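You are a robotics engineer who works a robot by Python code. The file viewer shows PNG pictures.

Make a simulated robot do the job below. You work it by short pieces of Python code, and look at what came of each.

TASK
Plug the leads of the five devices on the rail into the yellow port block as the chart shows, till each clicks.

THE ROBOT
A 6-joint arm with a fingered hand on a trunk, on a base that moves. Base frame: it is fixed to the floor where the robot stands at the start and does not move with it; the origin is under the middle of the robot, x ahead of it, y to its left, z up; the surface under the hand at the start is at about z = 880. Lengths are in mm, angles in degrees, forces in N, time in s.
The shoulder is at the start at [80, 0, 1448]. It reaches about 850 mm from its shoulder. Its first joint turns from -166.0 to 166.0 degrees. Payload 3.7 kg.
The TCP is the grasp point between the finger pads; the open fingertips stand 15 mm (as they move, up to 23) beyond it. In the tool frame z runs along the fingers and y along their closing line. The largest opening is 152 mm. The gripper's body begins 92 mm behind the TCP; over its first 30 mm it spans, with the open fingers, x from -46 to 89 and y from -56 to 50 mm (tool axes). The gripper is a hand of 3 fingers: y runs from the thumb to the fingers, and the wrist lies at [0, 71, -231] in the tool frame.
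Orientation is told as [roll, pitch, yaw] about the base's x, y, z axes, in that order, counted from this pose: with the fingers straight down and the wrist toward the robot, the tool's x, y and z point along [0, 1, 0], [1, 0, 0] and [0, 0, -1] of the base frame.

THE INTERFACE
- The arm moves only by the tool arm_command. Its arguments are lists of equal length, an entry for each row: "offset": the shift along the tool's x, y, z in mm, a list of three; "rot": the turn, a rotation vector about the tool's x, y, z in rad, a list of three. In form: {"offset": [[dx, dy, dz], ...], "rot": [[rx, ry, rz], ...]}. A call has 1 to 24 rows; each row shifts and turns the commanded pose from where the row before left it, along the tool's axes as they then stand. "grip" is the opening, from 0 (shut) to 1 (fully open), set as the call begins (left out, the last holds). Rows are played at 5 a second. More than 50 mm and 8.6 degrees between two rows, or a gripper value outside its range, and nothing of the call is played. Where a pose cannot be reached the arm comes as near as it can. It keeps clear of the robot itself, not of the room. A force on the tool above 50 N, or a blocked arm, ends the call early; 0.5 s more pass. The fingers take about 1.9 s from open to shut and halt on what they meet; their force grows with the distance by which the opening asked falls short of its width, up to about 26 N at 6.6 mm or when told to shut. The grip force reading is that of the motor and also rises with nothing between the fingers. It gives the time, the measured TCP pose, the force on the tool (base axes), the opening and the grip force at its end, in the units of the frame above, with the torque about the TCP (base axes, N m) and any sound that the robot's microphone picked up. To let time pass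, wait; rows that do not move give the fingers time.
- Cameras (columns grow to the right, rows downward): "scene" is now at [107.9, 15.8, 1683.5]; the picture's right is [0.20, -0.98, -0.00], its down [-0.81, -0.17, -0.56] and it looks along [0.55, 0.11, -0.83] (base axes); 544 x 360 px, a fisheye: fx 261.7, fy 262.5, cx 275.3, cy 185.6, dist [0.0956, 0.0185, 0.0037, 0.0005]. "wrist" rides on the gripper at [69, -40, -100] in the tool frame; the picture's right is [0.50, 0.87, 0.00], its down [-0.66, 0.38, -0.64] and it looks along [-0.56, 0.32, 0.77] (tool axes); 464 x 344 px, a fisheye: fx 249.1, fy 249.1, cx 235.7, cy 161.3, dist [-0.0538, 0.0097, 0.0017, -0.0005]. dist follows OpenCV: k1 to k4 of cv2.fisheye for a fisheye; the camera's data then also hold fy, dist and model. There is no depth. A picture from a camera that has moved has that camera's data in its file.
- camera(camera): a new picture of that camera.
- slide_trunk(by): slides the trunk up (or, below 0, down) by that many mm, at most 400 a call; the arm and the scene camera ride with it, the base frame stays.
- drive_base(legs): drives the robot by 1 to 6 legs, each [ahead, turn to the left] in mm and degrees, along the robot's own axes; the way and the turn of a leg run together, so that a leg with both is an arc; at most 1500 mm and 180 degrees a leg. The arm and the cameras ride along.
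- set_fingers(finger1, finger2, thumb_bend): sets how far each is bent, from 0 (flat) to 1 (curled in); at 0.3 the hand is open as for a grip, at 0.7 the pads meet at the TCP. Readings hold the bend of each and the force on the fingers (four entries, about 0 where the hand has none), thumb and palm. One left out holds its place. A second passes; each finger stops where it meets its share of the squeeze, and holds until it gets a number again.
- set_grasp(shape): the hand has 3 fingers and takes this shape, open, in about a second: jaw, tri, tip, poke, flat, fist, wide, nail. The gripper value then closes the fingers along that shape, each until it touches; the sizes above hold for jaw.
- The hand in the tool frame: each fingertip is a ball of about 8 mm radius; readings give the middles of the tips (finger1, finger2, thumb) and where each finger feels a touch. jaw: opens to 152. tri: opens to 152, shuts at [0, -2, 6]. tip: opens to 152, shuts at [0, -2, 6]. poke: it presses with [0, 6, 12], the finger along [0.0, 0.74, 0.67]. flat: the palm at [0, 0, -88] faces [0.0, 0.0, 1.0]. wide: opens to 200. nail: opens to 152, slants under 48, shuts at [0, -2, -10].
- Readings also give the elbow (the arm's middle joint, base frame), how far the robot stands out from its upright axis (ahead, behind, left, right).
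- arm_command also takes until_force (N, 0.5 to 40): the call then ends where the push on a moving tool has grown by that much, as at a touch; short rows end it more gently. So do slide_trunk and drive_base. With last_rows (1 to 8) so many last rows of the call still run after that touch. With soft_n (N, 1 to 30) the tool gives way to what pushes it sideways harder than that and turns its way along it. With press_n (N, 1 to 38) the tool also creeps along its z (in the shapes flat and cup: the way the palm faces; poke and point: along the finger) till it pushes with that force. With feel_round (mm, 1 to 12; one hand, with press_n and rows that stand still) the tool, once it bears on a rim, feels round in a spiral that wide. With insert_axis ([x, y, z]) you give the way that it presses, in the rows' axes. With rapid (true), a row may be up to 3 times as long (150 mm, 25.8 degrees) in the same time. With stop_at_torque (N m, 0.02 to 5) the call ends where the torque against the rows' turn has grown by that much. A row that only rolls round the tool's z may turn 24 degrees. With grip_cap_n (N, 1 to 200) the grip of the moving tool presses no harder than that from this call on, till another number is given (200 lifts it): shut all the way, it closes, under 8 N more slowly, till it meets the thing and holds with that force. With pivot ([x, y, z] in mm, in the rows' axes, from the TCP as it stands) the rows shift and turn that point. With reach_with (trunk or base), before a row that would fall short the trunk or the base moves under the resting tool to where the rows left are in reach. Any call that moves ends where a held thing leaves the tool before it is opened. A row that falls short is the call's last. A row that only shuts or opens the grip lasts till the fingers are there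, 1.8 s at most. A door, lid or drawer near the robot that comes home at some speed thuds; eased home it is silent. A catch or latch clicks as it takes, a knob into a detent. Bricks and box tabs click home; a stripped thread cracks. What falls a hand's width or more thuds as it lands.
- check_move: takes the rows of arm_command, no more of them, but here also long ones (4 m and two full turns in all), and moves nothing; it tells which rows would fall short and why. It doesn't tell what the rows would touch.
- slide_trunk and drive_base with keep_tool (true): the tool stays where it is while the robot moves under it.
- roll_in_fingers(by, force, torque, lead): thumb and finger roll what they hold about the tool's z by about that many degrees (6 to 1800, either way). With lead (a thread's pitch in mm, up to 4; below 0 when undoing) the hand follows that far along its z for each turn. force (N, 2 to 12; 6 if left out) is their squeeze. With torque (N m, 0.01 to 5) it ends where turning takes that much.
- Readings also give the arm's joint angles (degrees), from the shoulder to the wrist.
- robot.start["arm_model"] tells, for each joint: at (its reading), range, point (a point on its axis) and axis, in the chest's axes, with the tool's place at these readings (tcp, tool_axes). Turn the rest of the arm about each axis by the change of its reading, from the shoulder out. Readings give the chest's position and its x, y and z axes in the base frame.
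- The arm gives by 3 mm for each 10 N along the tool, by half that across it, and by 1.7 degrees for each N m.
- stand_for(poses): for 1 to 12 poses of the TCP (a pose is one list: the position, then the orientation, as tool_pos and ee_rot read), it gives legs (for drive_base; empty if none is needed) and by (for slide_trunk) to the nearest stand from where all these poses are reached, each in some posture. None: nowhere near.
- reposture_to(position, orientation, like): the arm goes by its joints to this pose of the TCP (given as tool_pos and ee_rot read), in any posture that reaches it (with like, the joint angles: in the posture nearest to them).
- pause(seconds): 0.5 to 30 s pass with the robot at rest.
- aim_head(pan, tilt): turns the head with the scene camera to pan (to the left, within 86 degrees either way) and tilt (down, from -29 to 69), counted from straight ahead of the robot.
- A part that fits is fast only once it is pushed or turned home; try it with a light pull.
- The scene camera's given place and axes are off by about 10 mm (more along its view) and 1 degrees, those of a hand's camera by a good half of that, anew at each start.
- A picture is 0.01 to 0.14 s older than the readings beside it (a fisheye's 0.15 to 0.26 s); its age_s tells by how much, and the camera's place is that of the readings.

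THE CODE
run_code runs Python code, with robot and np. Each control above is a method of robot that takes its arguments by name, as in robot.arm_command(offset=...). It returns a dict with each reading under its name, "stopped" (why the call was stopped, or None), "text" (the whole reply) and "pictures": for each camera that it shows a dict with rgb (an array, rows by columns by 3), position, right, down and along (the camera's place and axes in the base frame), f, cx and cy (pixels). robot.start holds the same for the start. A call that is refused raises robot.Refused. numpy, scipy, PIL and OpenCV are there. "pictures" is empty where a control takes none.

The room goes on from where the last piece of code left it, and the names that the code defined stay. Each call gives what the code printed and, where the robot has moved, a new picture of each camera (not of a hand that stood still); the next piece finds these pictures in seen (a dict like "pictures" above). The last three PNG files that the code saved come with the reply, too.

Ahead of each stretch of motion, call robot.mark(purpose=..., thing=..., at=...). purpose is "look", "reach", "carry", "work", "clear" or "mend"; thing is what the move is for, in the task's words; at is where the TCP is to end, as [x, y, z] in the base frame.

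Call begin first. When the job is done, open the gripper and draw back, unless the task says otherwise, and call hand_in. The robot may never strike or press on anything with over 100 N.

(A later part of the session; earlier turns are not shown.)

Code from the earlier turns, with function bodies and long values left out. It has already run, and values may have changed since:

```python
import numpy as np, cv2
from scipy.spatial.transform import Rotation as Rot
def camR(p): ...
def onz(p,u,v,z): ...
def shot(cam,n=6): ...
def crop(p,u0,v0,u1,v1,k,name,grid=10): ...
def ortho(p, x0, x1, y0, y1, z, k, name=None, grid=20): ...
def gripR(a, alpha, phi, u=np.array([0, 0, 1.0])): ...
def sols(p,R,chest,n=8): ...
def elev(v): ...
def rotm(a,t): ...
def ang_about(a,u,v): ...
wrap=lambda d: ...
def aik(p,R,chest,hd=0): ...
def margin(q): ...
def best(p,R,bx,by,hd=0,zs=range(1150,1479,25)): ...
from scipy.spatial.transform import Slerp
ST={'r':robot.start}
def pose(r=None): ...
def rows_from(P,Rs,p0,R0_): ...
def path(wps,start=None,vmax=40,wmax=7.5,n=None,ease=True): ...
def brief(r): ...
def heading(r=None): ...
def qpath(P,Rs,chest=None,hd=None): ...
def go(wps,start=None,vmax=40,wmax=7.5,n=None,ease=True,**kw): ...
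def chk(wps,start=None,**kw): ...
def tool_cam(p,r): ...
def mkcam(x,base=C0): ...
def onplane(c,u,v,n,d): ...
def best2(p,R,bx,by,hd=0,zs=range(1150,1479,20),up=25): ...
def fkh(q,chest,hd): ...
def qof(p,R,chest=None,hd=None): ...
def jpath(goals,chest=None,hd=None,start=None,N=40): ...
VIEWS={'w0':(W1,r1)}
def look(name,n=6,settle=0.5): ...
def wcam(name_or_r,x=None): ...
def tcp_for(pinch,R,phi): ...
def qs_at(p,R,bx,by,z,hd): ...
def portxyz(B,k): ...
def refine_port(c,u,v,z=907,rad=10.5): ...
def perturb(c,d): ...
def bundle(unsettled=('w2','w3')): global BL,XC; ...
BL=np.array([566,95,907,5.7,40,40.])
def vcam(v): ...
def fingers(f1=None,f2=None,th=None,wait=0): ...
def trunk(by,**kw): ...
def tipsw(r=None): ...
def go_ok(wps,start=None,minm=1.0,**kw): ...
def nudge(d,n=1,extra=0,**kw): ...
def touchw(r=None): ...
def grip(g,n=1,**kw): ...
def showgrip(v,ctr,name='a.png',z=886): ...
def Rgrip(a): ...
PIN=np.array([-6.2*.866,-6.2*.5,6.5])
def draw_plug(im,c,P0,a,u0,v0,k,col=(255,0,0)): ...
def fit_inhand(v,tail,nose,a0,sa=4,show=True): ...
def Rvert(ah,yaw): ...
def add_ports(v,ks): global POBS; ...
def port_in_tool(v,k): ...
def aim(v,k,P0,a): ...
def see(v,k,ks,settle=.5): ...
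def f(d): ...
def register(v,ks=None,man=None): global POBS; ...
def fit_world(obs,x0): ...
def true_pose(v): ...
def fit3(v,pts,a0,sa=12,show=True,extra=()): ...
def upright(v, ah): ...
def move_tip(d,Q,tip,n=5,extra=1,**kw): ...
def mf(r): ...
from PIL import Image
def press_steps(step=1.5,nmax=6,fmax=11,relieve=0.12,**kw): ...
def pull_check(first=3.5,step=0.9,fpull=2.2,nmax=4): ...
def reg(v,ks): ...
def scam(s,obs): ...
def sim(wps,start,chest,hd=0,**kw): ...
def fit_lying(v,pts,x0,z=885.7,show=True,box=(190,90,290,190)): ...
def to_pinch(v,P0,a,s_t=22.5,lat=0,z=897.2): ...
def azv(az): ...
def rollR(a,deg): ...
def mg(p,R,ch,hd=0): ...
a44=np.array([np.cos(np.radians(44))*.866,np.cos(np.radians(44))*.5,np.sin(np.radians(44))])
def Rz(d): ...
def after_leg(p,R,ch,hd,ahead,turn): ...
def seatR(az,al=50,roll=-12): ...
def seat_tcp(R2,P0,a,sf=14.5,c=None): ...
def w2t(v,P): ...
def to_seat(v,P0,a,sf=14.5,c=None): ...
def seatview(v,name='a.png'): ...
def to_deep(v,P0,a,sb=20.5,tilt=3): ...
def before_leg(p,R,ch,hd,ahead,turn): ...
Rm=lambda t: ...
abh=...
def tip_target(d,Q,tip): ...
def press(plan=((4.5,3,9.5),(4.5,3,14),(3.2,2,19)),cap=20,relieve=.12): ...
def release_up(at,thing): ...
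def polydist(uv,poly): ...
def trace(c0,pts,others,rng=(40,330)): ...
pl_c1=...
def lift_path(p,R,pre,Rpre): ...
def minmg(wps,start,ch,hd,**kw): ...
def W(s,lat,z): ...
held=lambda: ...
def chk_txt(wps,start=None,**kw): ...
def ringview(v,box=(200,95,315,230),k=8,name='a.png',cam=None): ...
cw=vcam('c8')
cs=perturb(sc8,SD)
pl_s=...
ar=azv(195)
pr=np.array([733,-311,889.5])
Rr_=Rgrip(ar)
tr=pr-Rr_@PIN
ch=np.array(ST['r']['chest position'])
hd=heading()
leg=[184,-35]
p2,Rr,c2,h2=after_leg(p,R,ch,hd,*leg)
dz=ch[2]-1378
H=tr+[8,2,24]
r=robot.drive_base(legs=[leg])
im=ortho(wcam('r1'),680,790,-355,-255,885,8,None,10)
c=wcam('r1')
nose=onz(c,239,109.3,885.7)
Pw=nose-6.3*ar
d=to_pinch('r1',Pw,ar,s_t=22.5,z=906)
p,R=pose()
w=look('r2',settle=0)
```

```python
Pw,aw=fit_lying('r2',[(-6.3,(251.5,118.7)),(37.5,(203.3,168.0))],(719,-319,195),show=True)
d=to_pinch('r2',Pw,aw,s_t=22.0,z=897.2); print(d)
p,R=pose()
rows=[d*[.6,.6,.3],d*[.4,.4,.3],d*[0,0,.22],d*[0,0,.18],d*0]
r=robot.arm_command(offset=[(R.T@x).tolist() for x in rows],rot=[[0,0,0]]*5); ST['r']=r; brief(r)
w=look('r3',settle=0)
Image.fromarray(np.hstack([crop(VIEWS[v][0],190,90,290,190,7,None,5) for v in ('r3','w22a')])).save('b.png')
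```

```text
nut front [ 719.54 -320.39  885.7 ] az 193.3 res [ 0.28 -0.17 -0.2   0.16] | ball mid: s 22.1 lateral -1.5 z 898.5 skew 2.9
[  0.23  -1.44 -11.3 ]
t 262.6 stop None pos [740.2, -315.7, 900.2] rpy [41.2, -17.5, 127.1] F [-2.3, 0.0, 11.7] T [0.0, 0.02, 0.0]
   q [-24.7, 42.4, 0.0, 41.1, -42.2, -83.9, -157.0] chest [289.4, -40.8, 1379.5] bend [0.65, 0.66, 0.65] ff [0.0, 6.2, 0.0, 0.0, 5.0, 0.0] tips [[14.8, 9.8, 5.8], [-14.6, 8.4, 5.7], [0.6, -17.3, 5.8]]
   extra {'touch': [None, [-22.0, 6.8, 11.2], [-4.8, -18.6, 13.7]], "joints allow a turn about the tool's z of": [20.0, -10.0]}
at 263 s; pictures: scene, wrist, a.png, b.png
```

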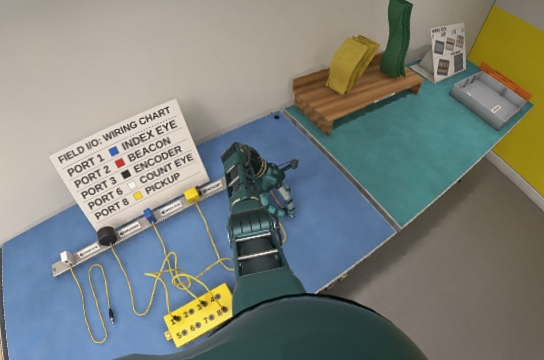

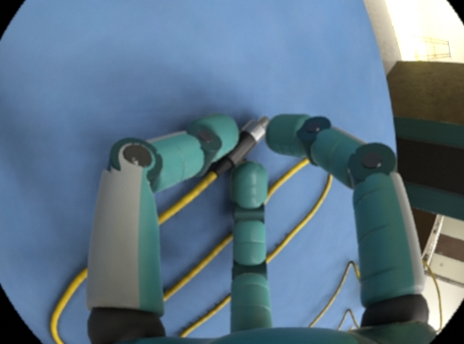

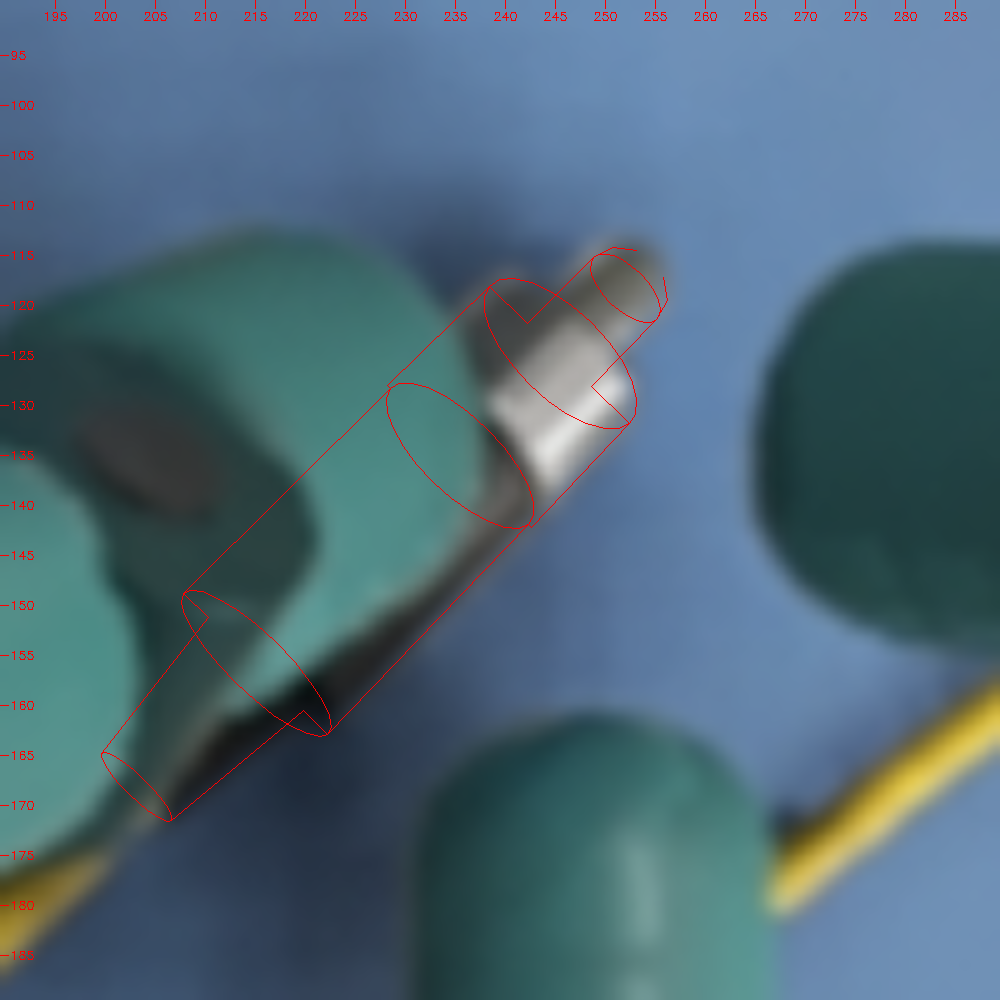

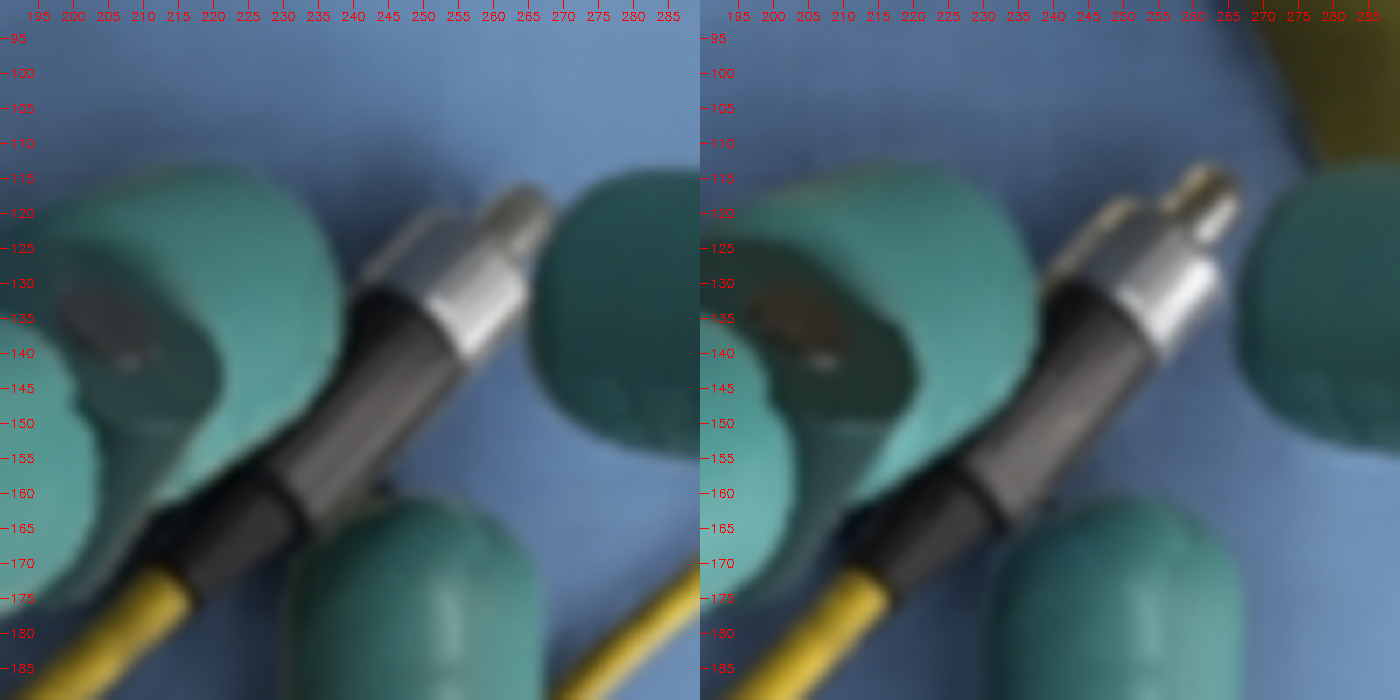

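```python
p,R=pose()
rows=[np.array([-.6,.7,.3])]+[np.zeros(3)]*5
r=robot.arm_command(offset=[(R.T@x).tolist() for x in rows],rot=[[0,0,0]]*6,grip=5/152,grip_cap_n=8); ST['r']=r; brief(r)
w=look('r4',n=2,settle=0)
T=r['touch']; ok=r['finger forces'][1]>5 and r['finger forces'][4]>5 and T[1][2]<9 and T[2][2]<9.5 and r['opening']>7
print(ok,r['opening'])
if ok:
    robot.mark(purpose='carry',thing='beacon plug (red) to the corner of the block, to grip it firmly',at=[612,-56,928])
    rows=[[0,0,1.5],[0,0,2],[0,0,2.5],[0,0,3],[-1,1,5],[-2,2,5],[-1,1,2]]
    r=robot.arm_command(offset=[(R.T@np.array(x,float)).tolist() for x in rows],rot=[[0,0,0]]*len(rows)); ST['r']=r; brief(r)
w=look('r5',settle=0)
Image.fromarray(np.hstack([crop(VIEWS[v][0],190,90,290,190,6,None,5) for v in ('r4','r5','y6')])).save('b.png')
```

```text
t 263.9 stop None pos [738.5, -313.8, 897.7] rpy [41.0, -17.5, 127.4] F [1.9, 0.8, 3.1] T [0.0, 0.02, -0.04]
   q [-24.7, 41.6, 0.0, 42.6, -42.1, -84.4, -157.3] chest [292.6, -42.0, 1377.9] bend [0.72, 0.68, 0.66] ff [4.0, 6.0, 0.0, 0.0, 6.7, 0.0] tips [[4.1, 2.7, 1.2], [-10.3, 5.2, 5.2], [0.7, -12.9, 5.4]]
   extra {'mean force': [1.33, -0.13, 4.23], 'touch': [[0.7, 1.7, 9.9], [-8.8, 0.3, 5.9], [-4.2, -9.6, 6.6]], "joints allow a turn about the tool's z of": [20.0, -10.0]}
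True 12.9
t 265.6 stop None pos [734.8, -311.2, 915.9] rpy [40.9, -17.6, 127.3] F [-0.6, 0.1, 0.8] T [0.01, 0.01, 0.01]
   q [-25.0, 39.2, 0.0, 51.5, -41.7, -89.4, -161.4] chest [292.6, -42.2, 1377.9] bend [0.71, 0.68, 0.67] ff [0.0, 2.6, 0.0, 0.1, 2.6, 0.1] tips [[7.0, 3.9, 3.5], [-12.0, 6.3, 5.7], [0.5, -13.7, 6.4]]
   extra {'touch': [None, [-10.0, 2.0, 7.2], [-4.6, -8.4, 7.3]], "joints allow a turn about the tool's z of": [30.0, -10.0]}
at 266 s; pictures: scene, wrist, b.png
```

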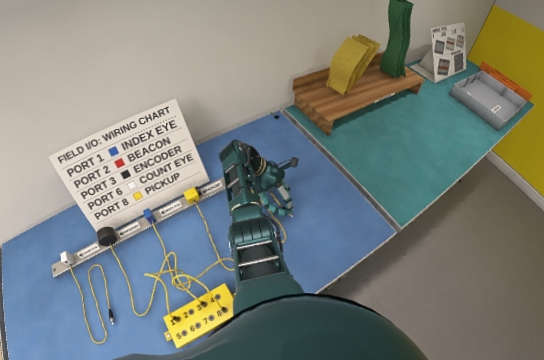

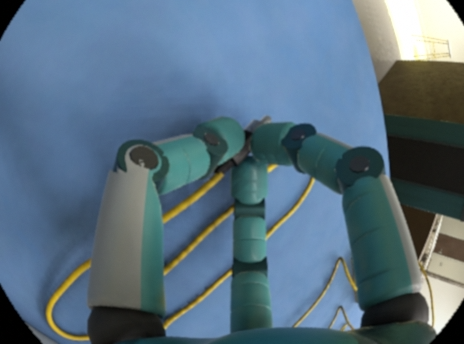

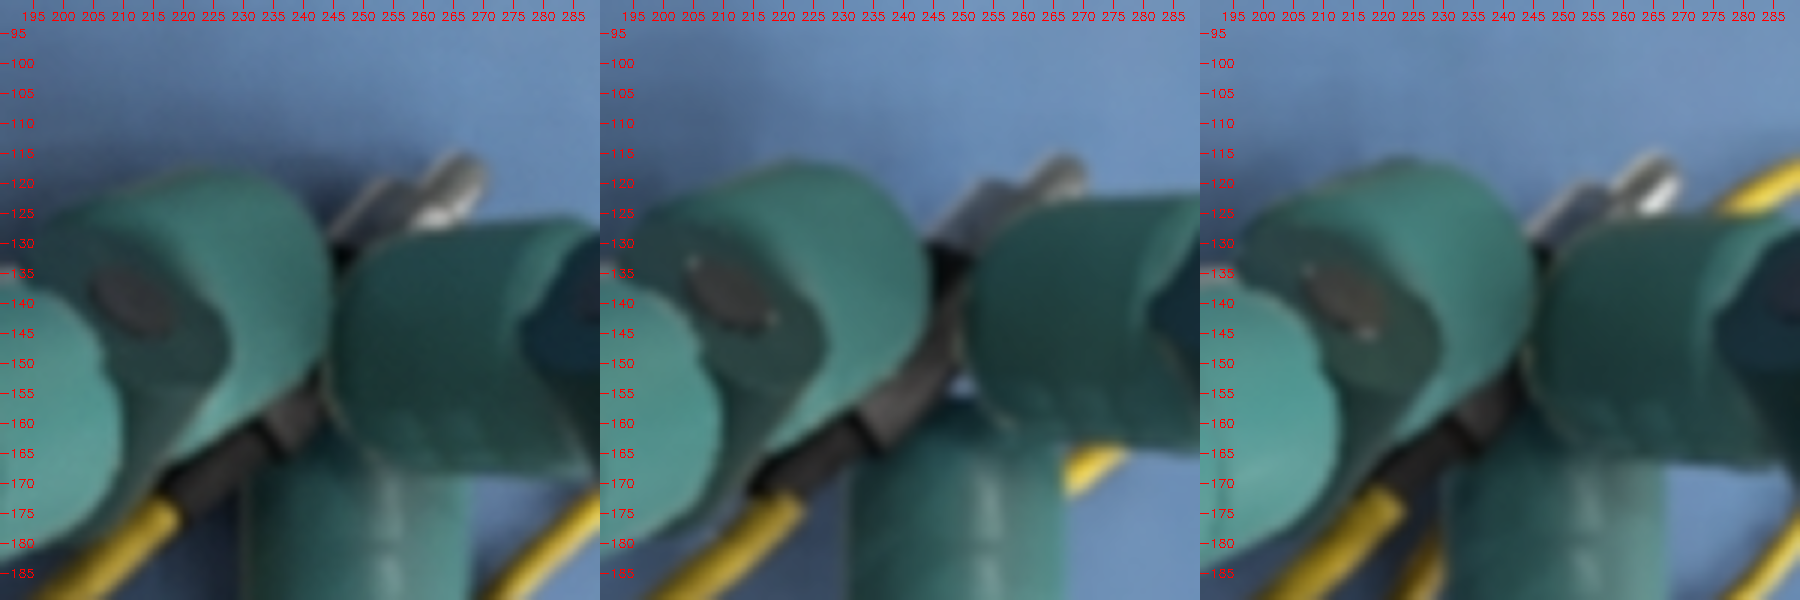

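```python
s=shot('scene'); sr=s
crop(s,130,190,290,350,7,'a.png',10);
```

```text
at 266 s; pictures: a.png
```

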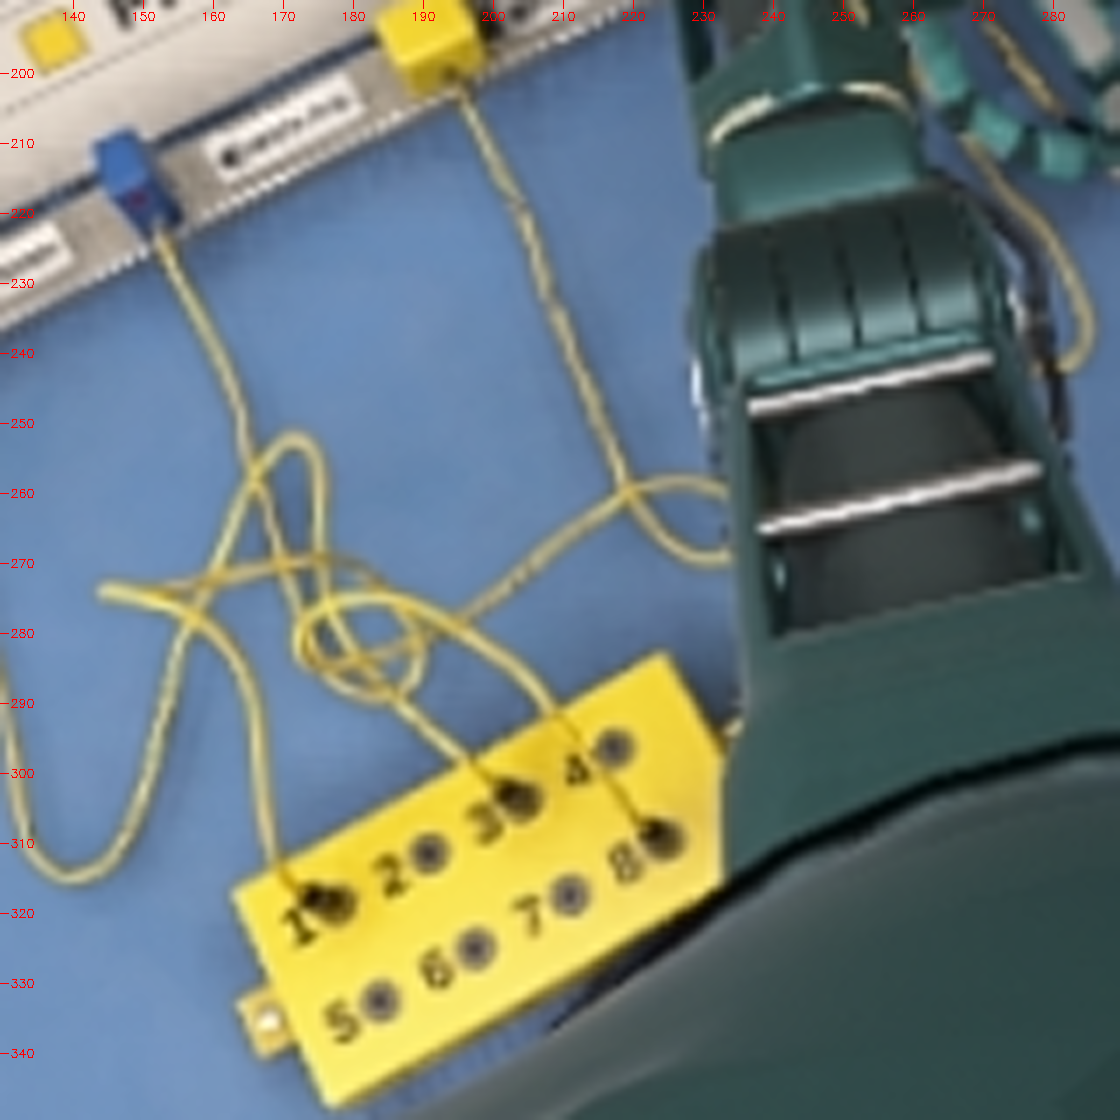

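```python
SD2=scam(sr,[(portxyz(BL,2),(190.9,311.5)),(portxyz(BL,4),(217.3,296.3)),(portxyz(BL,5),(183.9,332.4)),(portxyz(BL,6),(197.4,325.0)),(portxyz(BL,7),(211,317.4))]); cs2=perturb(sr,SD2)
pl_c8=[(283,92),(272,107),(255,122),(236,140),(210,162),(180,180),(155,210),(140,235),(155,244),(170,245),(183,230),(183,185),(175,128),(160,95),(145,65),(143,45),(150,20),(170,5),(184,20),(170,40),(143,51),(95,66)]
yel=trace(cs2,[(221,305),(214,297),(207,288),(200,281.5),(192,276.5),(183,274.7),(175,277),(172.5,281),(176,284.3),(185,283),(195,278),(205,271),(212,265),(219,260),(227,258.5),(233,260)],[(cw,pl_c8,.5),(cs,pl_s+[(330,222),(330,228),(324,231),(318,226),(317,215)],1)],rng=(600,900))
pl_b8=[(266.5,233),(269,223),(274,214),(278,207),(279,200),(277,194),(269,189.5),(271,192),(280,198),(286,202),(288,208),(288,216),(286,221),(280,222),(276,217)]
blu=trace(cs2,[(171,316),(168,309),(166.5,298),(165,287),(160,279.5),(152,275.5),(144,274),(152,273.5),(162,272),(172,269.5),(180,270.5),(187,276),(189.5,284)],[(cs,pl_b8,1),(vcam('c1'),pl_c1,.3)],rng=(600,900))
```

```text
scene corr [ 5.88 -2.16 -0.81 -0.35 -0.76  0.11] [-0.1 -0.2 -0.1  0.1  0.1  0.1  0.1 -0.  -0.  -0.1]
(221, 305) [540. -28. 975.] 18.7
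(214, 297) [ 557.  -24. 1005.] 11.0
(207, 288) [ 577.  -19. 1027.] 2.3
(200, 281.5) [ 591.  -12. 1046.] 0.6
(192, 276.5) [637.  13. 972.] 2.1
(183, 274.7) [ 622.   19. 1043.] 0.7
(175, 277) [ 619.   35. 1057.] 0.5
(172.5, 281) [ 615.   44. 1051.] 0.1
(176, 284.3) [ 613.   44. 1030.] 0.4
(185, 283) [ 614.   27. 1012.] 0.8
(195, 278) [627.   6. 981.] 0.8
(205, 271) [642. -21. 959.] 0.4
(212, 265) [654. -42. 947.] 0.6
(219, 260) [662. -64. 938.] 1.5
(227, 258.5) [715. -82. 791.] 1.5
(233, 260) [661. -98. 900.] 0.6
(171, 316) [565.  95. 971.] 0.5
(168, 309) [578.  90. 991.] 0.3
(166.5, 298) [ 593.   76. 1026.] 0.8
(165, 287) [ 600.   58. 1073.] 3.8
(160, 279.5) [ 623.   66. 1068.] 0.1
(152, 275.5) [ 637.   79. 1073.] 1.0
(144, 274) [ 652.  100. 1062.] 4.0
(152, 273.5) [ 641.   78. 1073.] 2.4
(162, 272) [ 662.   72. 1014.] 0.7
(172, 269.5) [668.  53. 989.] 1.8
(180, 270.5) [668.  39. 966.] 2.2
(187, 276) [671.  38. 903.] 1.0
(189.5, 284) [649.  41. 895.] 0.4
at 266 s; pictures: none, as the robot has not moved
```

```python
Pp,ap=fit_inhand('r5',np.array([219.8,173.3]),np.array([266.3,120.3]),a44,show=False)
R2=seatR(160); t1=seat_tcp(R2,Pp,ap,sf=14.5); print(t1)
p,R=pose(); ch=np.array(ST['r']['chest position']); hd=heading(); print(ch,hd)
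dz=78; leg=[-99,19]
p2,Rr,c2,h2=after_leg(p+[0,0,dz],R,ch+[0,0,dz],hd,*leg); print(np.round(p2),np.round(c2),h2)
sl=Slerp([0,1],Rot.from_matrix([Rr,R2]))
wps=[(t1+[62,-22,50],sl(.65).as_matrix()),(t1+[30,-10,41],R2),(t1+[2,0,22],R2),(t1+[-20,11,10],R2),(t1+[0,0,9],R2)]
sim(wps,(p2,Rr),c2,h2,vmax=15,wmax=6); print(qs_at(t1-[0,0,8],R2,*c2,h2))
```

```text
nut front [ 4.98  4.98 24.67] axis [0.59 0.36 0.72] dev [-0.93 -2.16] res [-0.01  0.18  0.16 -0.07  0.07  0.38 -0.24 -0.23 -0.54] pinch at 22.771994983981315 tip [10.3   8.22 31.16]
[612.49 -56.99 927.04]
[ 292.6  -42.2 1377.9] -38.271465302625
[ 712. -105.  994.] [ 206.    5. 1456.] -19.271465302625003
   [ 711. -104.  993.] [ -25.   40.   50.  -41.  -90. -160.] 12
   [ 707. -100.  991.] [ -24.   42.   45.  -40.  -91. -156.] 16
   [702. -96. 988.] [ -23.   45.   39.  -38.  -92. -151.] 21
   [696. -91. 985.] [ -21.   48.   33.  -36.  -92. -146.] 23
   [689. -87. 983.] [ -20.   50.   27.  -33.  -92. -142.] 23
   [682. -83. 980.] [ -18.   53.   21.  -30.  -92. -137.] 19
   [675. -79. 977.] None None
   [666. -75. 975.] None None
   [656. -72. 972.] [ -13.   52.   21.  -22.  -98. -129.] 17
   [646. -68. 969.] [ -11.   48.   28.  -19. -103. -127.] 12
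   [635. -64. 964.] [ -11.   44.   35.  -19. -106. -127.] 9
   [623. -60. 955.] [ -11.   40.   40.  -19. -108. -127.] 7
   [611. -55. 947.] [ -12.   37.   45.  -19. -109. -128.] 6
   [596. -48. 939.] [ -12.   33.   51.  -18. -111. -127.] 4
   [594. -47. 937.] [ -12.   33.   51.  -18. -111. -127.] 4
   [605. -53. 936.] [ -12.   36.   44.  -18. -108. -127.] 7
   [612. -57. 936.] [ -11.   39.   39.  -18. -105. -126.] 10
(array([ -11.,   42.,   28.,  -18.,  -98., -124.]), 17)
at 266 s; pictures: none, as the robot has not moved
```

```python
leg=[-96,19]
p2,Rr,c2,h2=after_leg(p+[0,0,dz],R,ch+[0,0,dz],hd,*leg)
def seat_path(Rr):
    sl=Slerp([0,1],Rot.from_matrix([Rr,R2]))
    return [(t1+[58,-22,52],sl(.45).as_matrix()),(t1+[26,-9,41],sl(.9).as_matrix()),(t1+[0,1,21],R2),(t1+[-20,11,10],R2),(t1+[0,0,9],R2)]
m=minmg(seat_path(Rr),(p2,Rr),c2,h2,vmax=15,wmax=6); print(m); assert m>2.5
trunk(dz); assert held()
r=robot.drive_base(legs=[leg]); ST['r']=r; brief(r); assert held()
ST['r']=robot.pause(seconds=.7)
go_ok(seat_path(pose()[1]),vmax=15,wmax=6,minm=.3)
w=look('r6',settle=.5); brief(ST['r']); seatview('r6')
```

```text
3.3133367120586854
t 267.1 stop None pos [733.7, -309.2, 992.9] rpy [40.9, -17.7, 127.3] F [-0.4, -0.1, 0.0] T [0.01, 0.0, -0.01]
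   q [-25.0, 39.1, 0.0, 51.5, -41.8, -89.4, -161.4] chest [292.2, -41.5, 1455.6] bend [0.71, 0.68, 0.67] ff [0.0, 2.6, 0.0, 0.0, 2.6, 0.0] tips [[7.0, 3.9, 3.5], [-12.0, 6.3, 5.7], [0.5, -13.7, 6.4]]
   extra {'touch': [None, [-10.1, 0.8, 7.2], [-4.1, -9.1, 6.5]]}
t 269.2 stop None pos [714.8, -107.4, 994.4] rpy [41.0, -17.8, 146.2] F [0.3, -0.4, 0.1] T [0.02, -0.01, -0.03]
   q [-25.1, 39.2, 0.0, 51.4, -41.8, -89.5, -161.4] chest [207.5, 3.1, 1455.3] bend [0.71, 0.67, 0.67] ff [0.1, 2.6, 0.0, 0.1, 2.7, 0.1] tips [[7.0, 3.9, 3.5], [-11.6, 7.5, 6.2], [-0.5, -12.8, 5.9]]
   extra {'touch': [None, [-9.0, 1.5, 7.7], [-4.0, -9.3, 7.0]]}
t 273.6 stop None pos [610.7, -57.2, 936.3] rpy [41.1, -33.8, 92.9] F [0.7, -0.5, 0.2] T [0.03, 0.02, -0.05]
   q [-11.7, 37.3, 0.0, 41.5, -18.4, -106.6, -126.8] chest [207.3, 3.2, 1455.3] bend [0.71, 0.68, 0.67] ff [0.0, 2.6, 0.0, 0.0, 2.6, 0.0] tips [[7.0, 3.9, 3.5], [-10.7, 6.6, 6.2], [-0.5, -12.8, 5.9]]
   extra {'touch': [None, [-9.9, -0.1, 8.4], [-4.2, -9.1, 7.1]], "joints allow a turn about the tool's z of": [10.0, -50.0]}
t 274.1 stop None pos [610.7, -56.8, 935.8] rpy [41.0, -33.7, 92.9] F [-0.7, 0.4, 0.1] T [-0.02, -0.03, 0.0]
   q [-11.8, 37.2, 0.0, 41.7, -18.4, -106.6, -126.7] chest [207.5, 3.1, 1455.3] bend [0.71, 0.68, 0.67] ff [0.1, 2.5, 0.0, 0.0, 2.5, 0.0] tips [[7.0, 3.9, 3.5], [-10.7, 6.6, 6.2], [-0.5, -12.8, 5.9]]
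   extra {'mean force': [0.13, 0.03, -0.28], 'touch': [None, [-8.9, -0.1, 7.9], [-4.1, -8.8, 7.7]]}
at 274 s; pictures: scene, wrist, a.png
```

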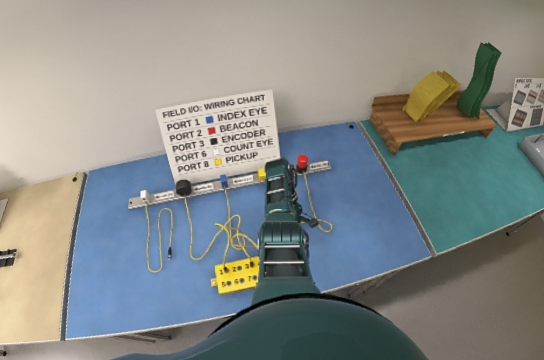

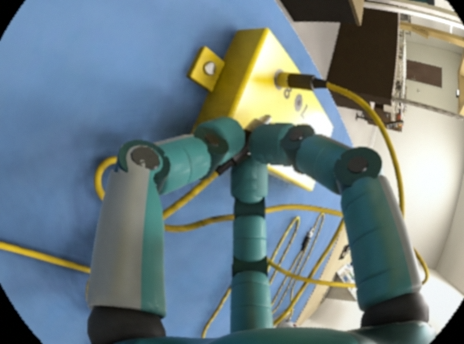

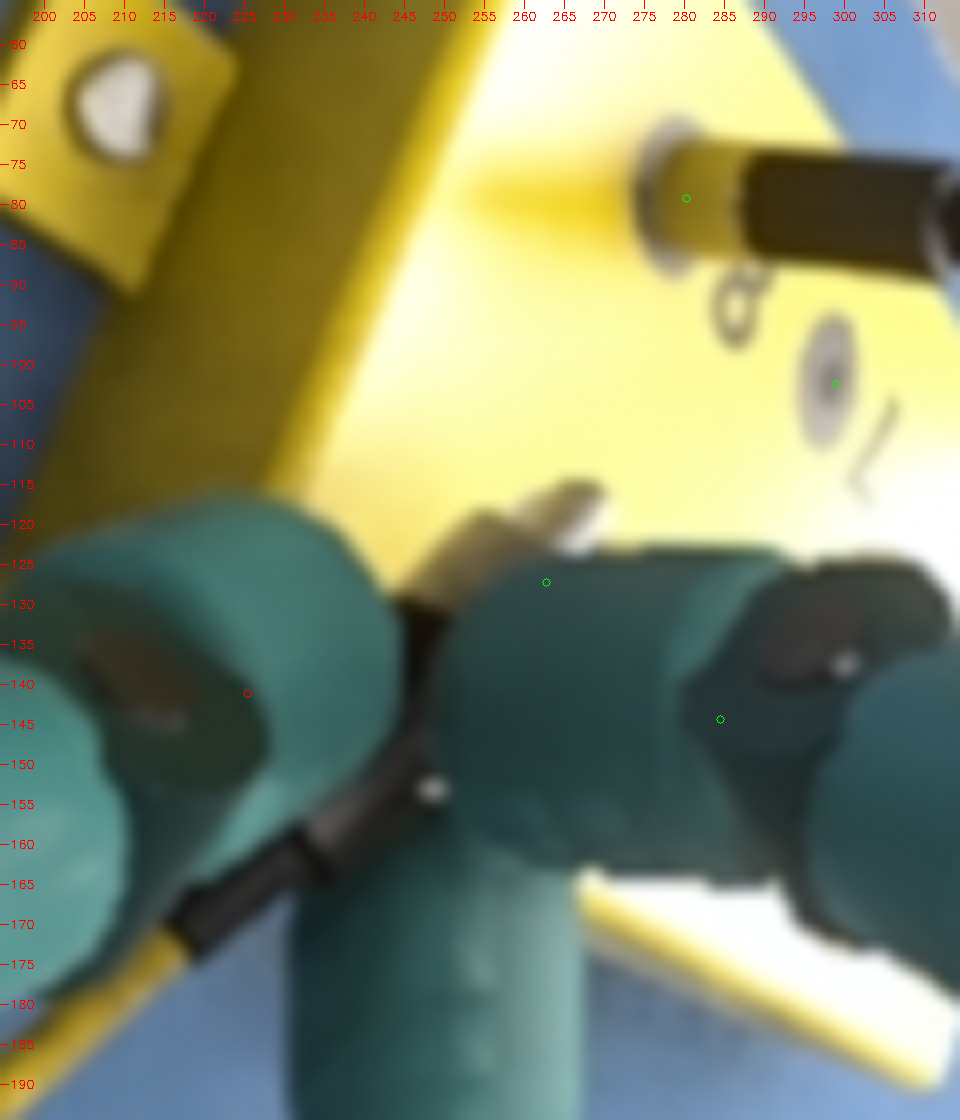

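```python
register('r6',man={8:(278.8,79),7:(297.9,102.2)})
Pp,ap=fit_inhand('r6',np.array([216.7,172.8]),np.array([266,119.3]),ap,show=False)
d=to_seat('r6',Pp,ap,sf=15)
p,R=pose()
rows=[d*[.6,.6,.35],d*[.4,.4,.4],d*[0,0,.25]+[0,0,-.4],d*0+[0,0,-.4],d*0]
r=robot.arm_command(offset=[(R.T@x).tolist() for x in rows],rot=[[0,0,0]]*5); ST['r']=r; brief(r); print(r['opening'])
w=look('r7',settle=0); seatview('r7')
```

```text
r6 VD [-0.25  0.48  0.73  0.02  0.02 -0.01] res [ 0.2 -0.  -0.1  0. ]
nut front [ 5.91  3.55 23.21] axis [0.62 0.37 0.69] dev [0.11 2.22] res [-0.13 -0.3  -0.26 -0.05  0.03 -1.15  0.59  0.03  0.56] pinch at 21.322110081985713 tip [11.46  6.91 29.45]
move [ 1.27  1.46 -9.59] plug axis [-0.94  0.33  0.11]
t 275.6 stop None pos [612.2, -56.5, 926.4] rpy [41.1, -33.7, 92.9] F [-1.1, 0.2, 5.9] T [0.08, 0.04, -0.02]
   q [-11.9, 39.3, 0.0, 35.4, -17.9, -102.7, -125.3] chest [205.9, 4.0, 1456.1] bend [0.72, 0.68, 0.67] ff [3.2, 8.3, 0.1, 0.0, 6.8, 0.0] tips [[5.4, 3.2, 3.7], [-11.1, 6.0, 5.6], [0.0, -11.8, 5.4]]
   extra {'touch': [[3.3, 3.3, 11.6], [-8.8, 0.7, 7.2], [-3.6, -8.0, 7.1]], "joints allow a turn about the tool's z of": [10.0, -50.0]}
10.5
at 276 s; pictures: scene, wrist, a.png
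```

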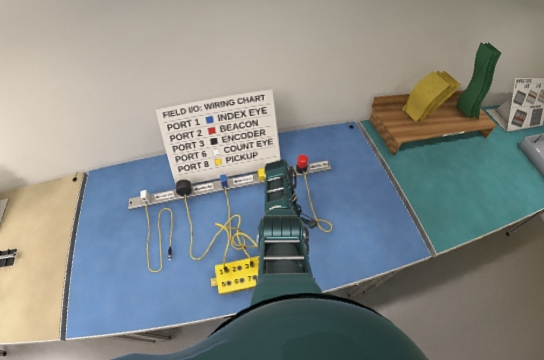

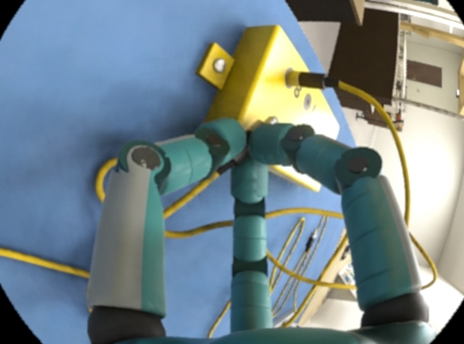

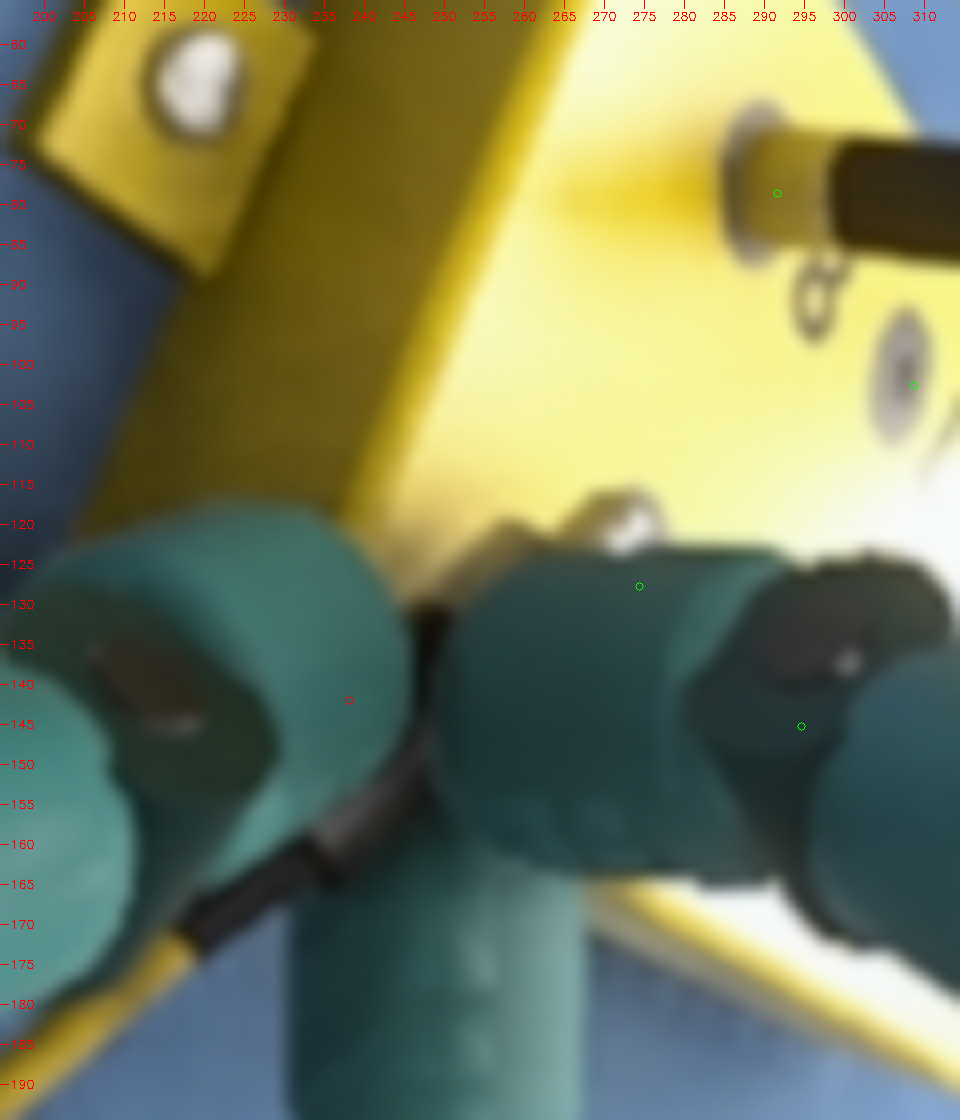

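```python
def reseat(tag,d1,d2,thing,at):
    robot.mark(purpose='reach',thing=thing,at=at)
    p,R=pose(); d=np.array(d1,float)
    rows=[d*[.45,.45,.55],d*[.4,.4,.35],d*[.15,.15,.1]]
    r=robot.arm_command(offset=[(R.T@x).tolist() for x in rows],rot=[[0,0,0]]*3,grip=max(14.2,ST['r']['opening']+3.3)/152); ST['r']=r; brief(r)
    look(tag+'a',n=2,settle=0)
    if r['finger forces'][0]<.4: print('finger1 not on the plug'); return False
    d=np.array(d2,float); d[2]+=0.2*(r['wrist_force'][2]-5)
    r=robot.arm_command(offset=[(R.T@(d*k)).tolist() for k in (.65,.35)],rot=[[0,0,0]]*2,grip=17.5/152); ST['r']=r; brief(r)
    look(tag+'b',n=2,settle=0)
    if r['finger forces'][0]<.4: print('finger1 not on the plug'); return False
    grip(0,n=6,grip_cap_n=15); look(tag+'c',settle=0); return True
ok=reseat('r8',[0.6,0.8,-4.7],[0.2,0,-1.4],'beacon plug on the corner of the block, for a deep three-tip grip',[613,-55.5,921])
Image.fromarray(np.hstack([crop(VIEWS[v][0],200,95,300,195,6,None,5) for v in ('r8a','r8b','r8c') if v in VIEWS])).save('b.png')
```

```text
t 276.6 stop None pos [611.8, -55.5, 923.3] rpy [41.2, -33.8, 92.7] F [0.8, -0.9, 5.7] T [-0.01, 0.05, 0.02]
   q [-12.0, 40.3, 0.0, 32.4, -17.8, -100.9, -124.6] chest [208.0, 3.6, 1455.4] bend [0.7, 0.66, 0.66] ff [4.8, 1.4, 0.0, 0.0, 1.0, 0.0] tips [[9.0, 4.6, 2.6], [-13.0, 8.1, 5.4], [0.2, -14.7, 5.9]]
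   extra {'touch': [[7.1, 3.6, 12.5], [-8.9, 2.2, 6.3], [-3.3, -8.1, 5.8]], "joints allow a turn about the tool's z of": [0.0, -50.0]}
t 278.4 stop None pos [612.3, -55.6, 922.8] rpy [41.2, -33.8, 92.7] F [-0.9, 0.3, 8.3] T [0.05, 0.1, 0.06]
   q [-12.0, 41.2, 0.0, 30.4, -17.7, -99.9, -124.3] chest [206.2, 3.0, 1455.2] bend [0.7, 0.67, 0.65] ff [7.6, 1.1, 0.0, 0.1, 0.2, 0.1] tips [[9.0, 4.6, 2.6], [-13.4, 8.2, 5.1], [0.3, -16.4, 4.6]]
   extra {'touch': [[7.0, 3.7, 12.3], [-9.7, 2.3, 4.4], None], "joints allow a turn about the tool's z of": [0.0, -50.0]}
t 280.2 stop None pos [612.1, -55.5, 921.0] rpy [41.3, -33.8, 92.7] F [0.0, 0.4, 4.6] T [0.05, 0.12, -0.01]
   q [-12.0, 41.3, 0.0, 29.8, -17.7, -99.5, -124.1] chest [207.4, 4.3, 1456.5] bend [0.67, 0.68, 0.68] ff [11.1, 10.2, 0.0, 0.0, 8.4, 0.0] tips [[13.3, 7.7, 5.8], [-11.4, 6.3, 4.9], [-0.3, -10.5, 5.3]]
   extra {'mean force': [0.17, -0.52, 4.17], 'touch': [[9.8, 6.7, 13.5], [-6.8, 4.8, 6.3], [-0.6, -3.5, 4.7]], "joints allow a turn about the tool's z of": [0.0, -50.0]}
opening 12.3 force 14.1
at 280 s; pictures: scene, wrist, b.png
```

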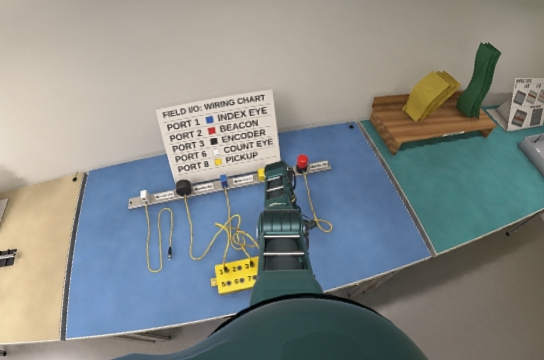

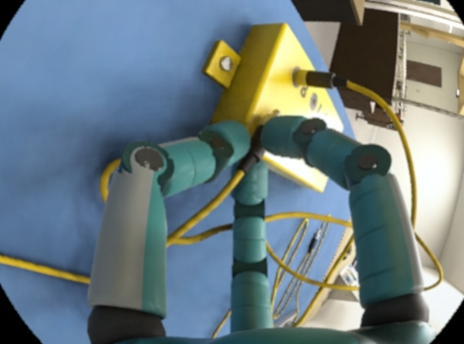

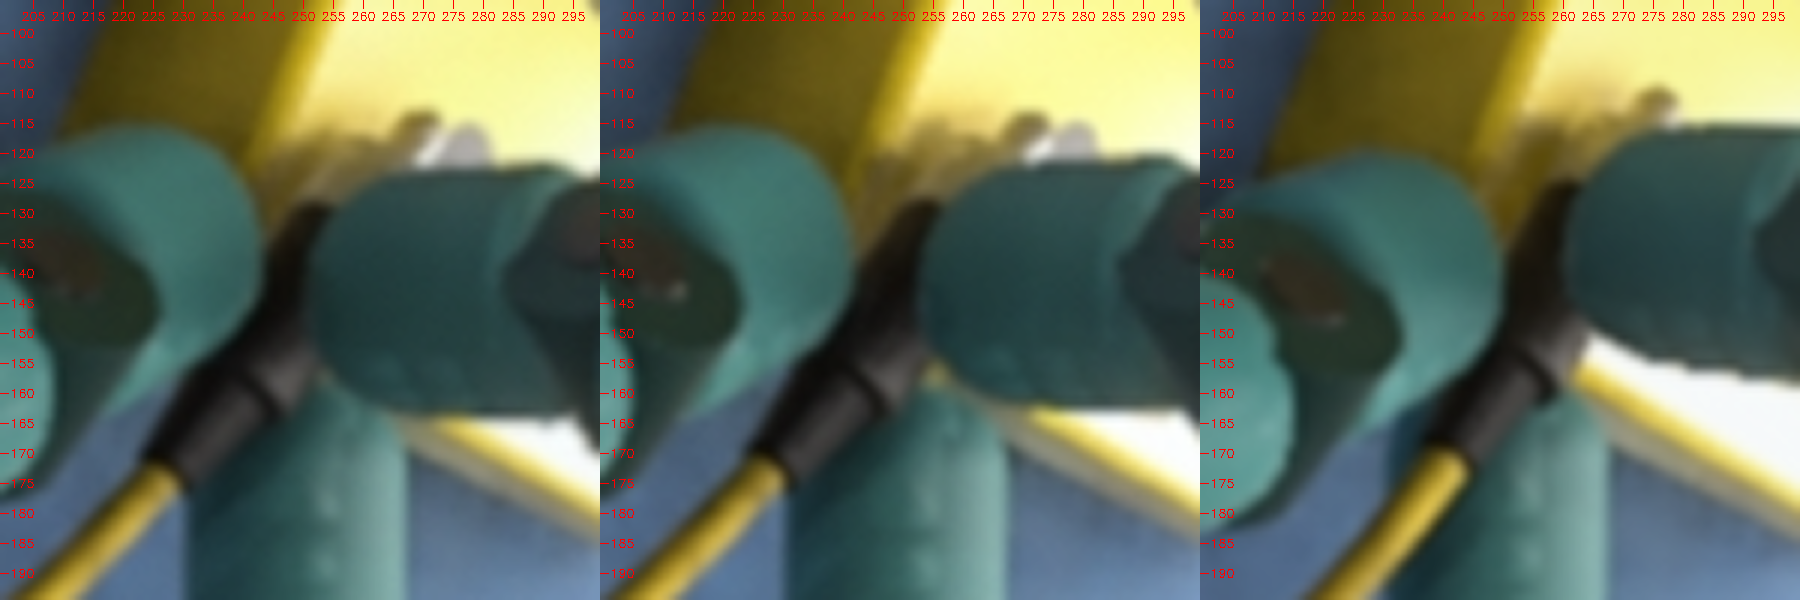

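```python
Prh,arh=fit3('r8c',[(37.5,np.array([241.8,171.3])),(27.5,np.array([251.5,156.3])),(-6.3,np.array([275.3,113.8]))],abh,sa=12)
_=fit3('b9',[(37.5,np.array([235.3,174.3])),(27.5,np.array([246.5,160.8]))],abh,sa=8,show=False)
_=fit3('y20',[(37.5,np.array([236.5,179.3])),(27.5,np.array([246.8,165.0]))],abh,sa=8,show=False)
```

```text
nut front [11.5   8.35 25.38] axis [0.5  0.25 0.83] alpha 56.4 dev [ 5.95 -5.78] sd [0.43 0.4  0.49 1.03 0.97] 
res [ 0.49 -0.29 -0.98 -0.08 -0.02  0.16 -0.62  1.5   0.31  0.33 -1.23  0.9   0.5  -0.48] 
tips at [np.float64(15.6), np.float64(28.9), np.float64(27.2)] dist [np.float64(12.0), np.float64(10.6), np.float64(12.5)] tip [15.96 10.57 32.87]
nut front [ 7.69  8.38 22.63] axis [0.42 0.33 0.84] alpha 57.6 dev [4.51 0.63] sd [1.32 1.23 0.67 2.77 3.44] 
res [ 0.59 -0.07 -1.49 -0.52  0.34  0.27  1.87 -0.7   0.    0.7   0.56  0.08] 
tips at [np.float64(13.5), np.float64(21.7), np.float64(25.2)] dist [np.float64(10.9), np.float64(11.5), np.float64(12.2)] tip [11.48 11.37 30.23]
nut front [ 7.39  7.03 19.54] axis [0.39 0.29 0.87] alpha 60.7 dev [ 1.47 -0.74] sd [1.36 1.09 0.69 2.82 3.63] 
res [ 0.57  0.09 -1.37 -0.55 -0.16  0.59  2.06  0.1  -0.37  0.27  0.18 -0.09] 
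tips at [np.float64(10.4), np.float64(20.5), np.float64(20.7)] dist [np.float64(12.1), np.float64(11.7), np.float64(12.3)] tip [10.94  9.63 27.39]
at 280 s; pictures: a.png
```

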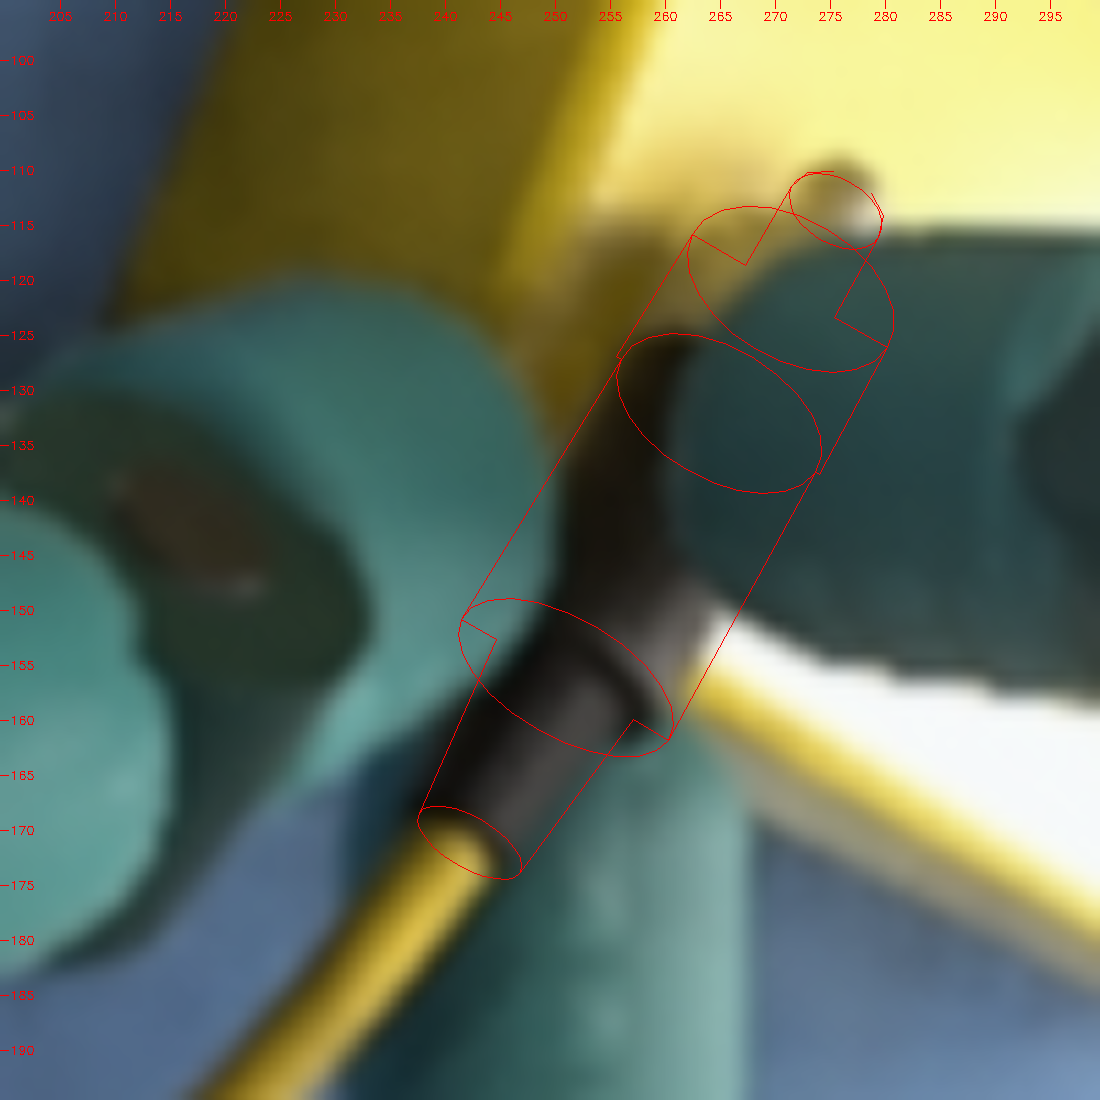

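```python
robot.mark(purpose='carry',thing='beacon plug (red) to port 2',at=[569,57,950])
p,R=pose()
rows=[[0,0,1.2],[0,0,1.6],[0,0,2],[0,0,2],[0,0,0],[0,0,0]]
r=robot.arm_command(offset=[(R.T@np.array(x,float)).tolist() for x in rows],rot=[[0,0,0]]*len(rows)); ST['r']=r; brief(r); print(r['opening'],r['finger_force'])
look('r9',settle=0); look('r10',settle=1.0); brief(ST['r'])
Image.fromarray(np.hstack([crop(VIEWS[v][0],210,95,295,195,7,None,5) for v in ('r8c','r9','r10')])).save('b.png')
```

```text
t 281.7 stop None pos [612.5, -54.7, 927.8] rpy [41.1, -33.7, 92.9] F [0.0, 0.0, 0.9] T [0.04, 0.0, 0.03]
   q [-12.1, 39.5, 0.0, 34.8, -17.9, -102.3, -124.9] chest [208.9, 3.6, 1455.9] bend [0.69, 0.67, 0.68] ff [7.6, 9.0, 0.0, 0.0, 6.4, 0.0] tips [[9.8, 6.1, 5.1], [-11.8, 6.8, 6.4], [0.0, -9.7, 4.5]]
   extra {'mean force': [0.22, 0.23, 0.69], 'touch': [[6.0, 4.9, 9.8], [-6.8, 5.0, 6.7], [0.3, -3.2, 6.2]], "joints allow a turn about the tool's z of": [10.0, -50.0]}
10.8 11.1
t 282.7 stop None pos [612.4, -54.7, 927.9] rpy [41.1, -33.7, 92.9] F [-1.0, -0.1, 0.3] T [0.03, 0.0, 0.02]
   q [-12.1, 39.5, 0.0, 34.8, -17.9, -102.3, -124.9] chest [208.8, 3.6, 1455.9] bend [0.69, 0.67, 0.68] ff [7.4, 8.9, 0.0, 0.1, 6.6, 0.0] tips [[9.8, 6.1, 5.1], [-11.8, 6.8, 6.4], [0.0, -9.7, 4.5]]
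   extra {'mean force': [0.47, -0.1, 0.28], 'touch': [[5.8, 4.7, 9.0], [-7.6, 5.6, 6.4], [-0.5, -3.6, 6.4]]}
at 283 s; pictures: scene, wrist, b.png
```

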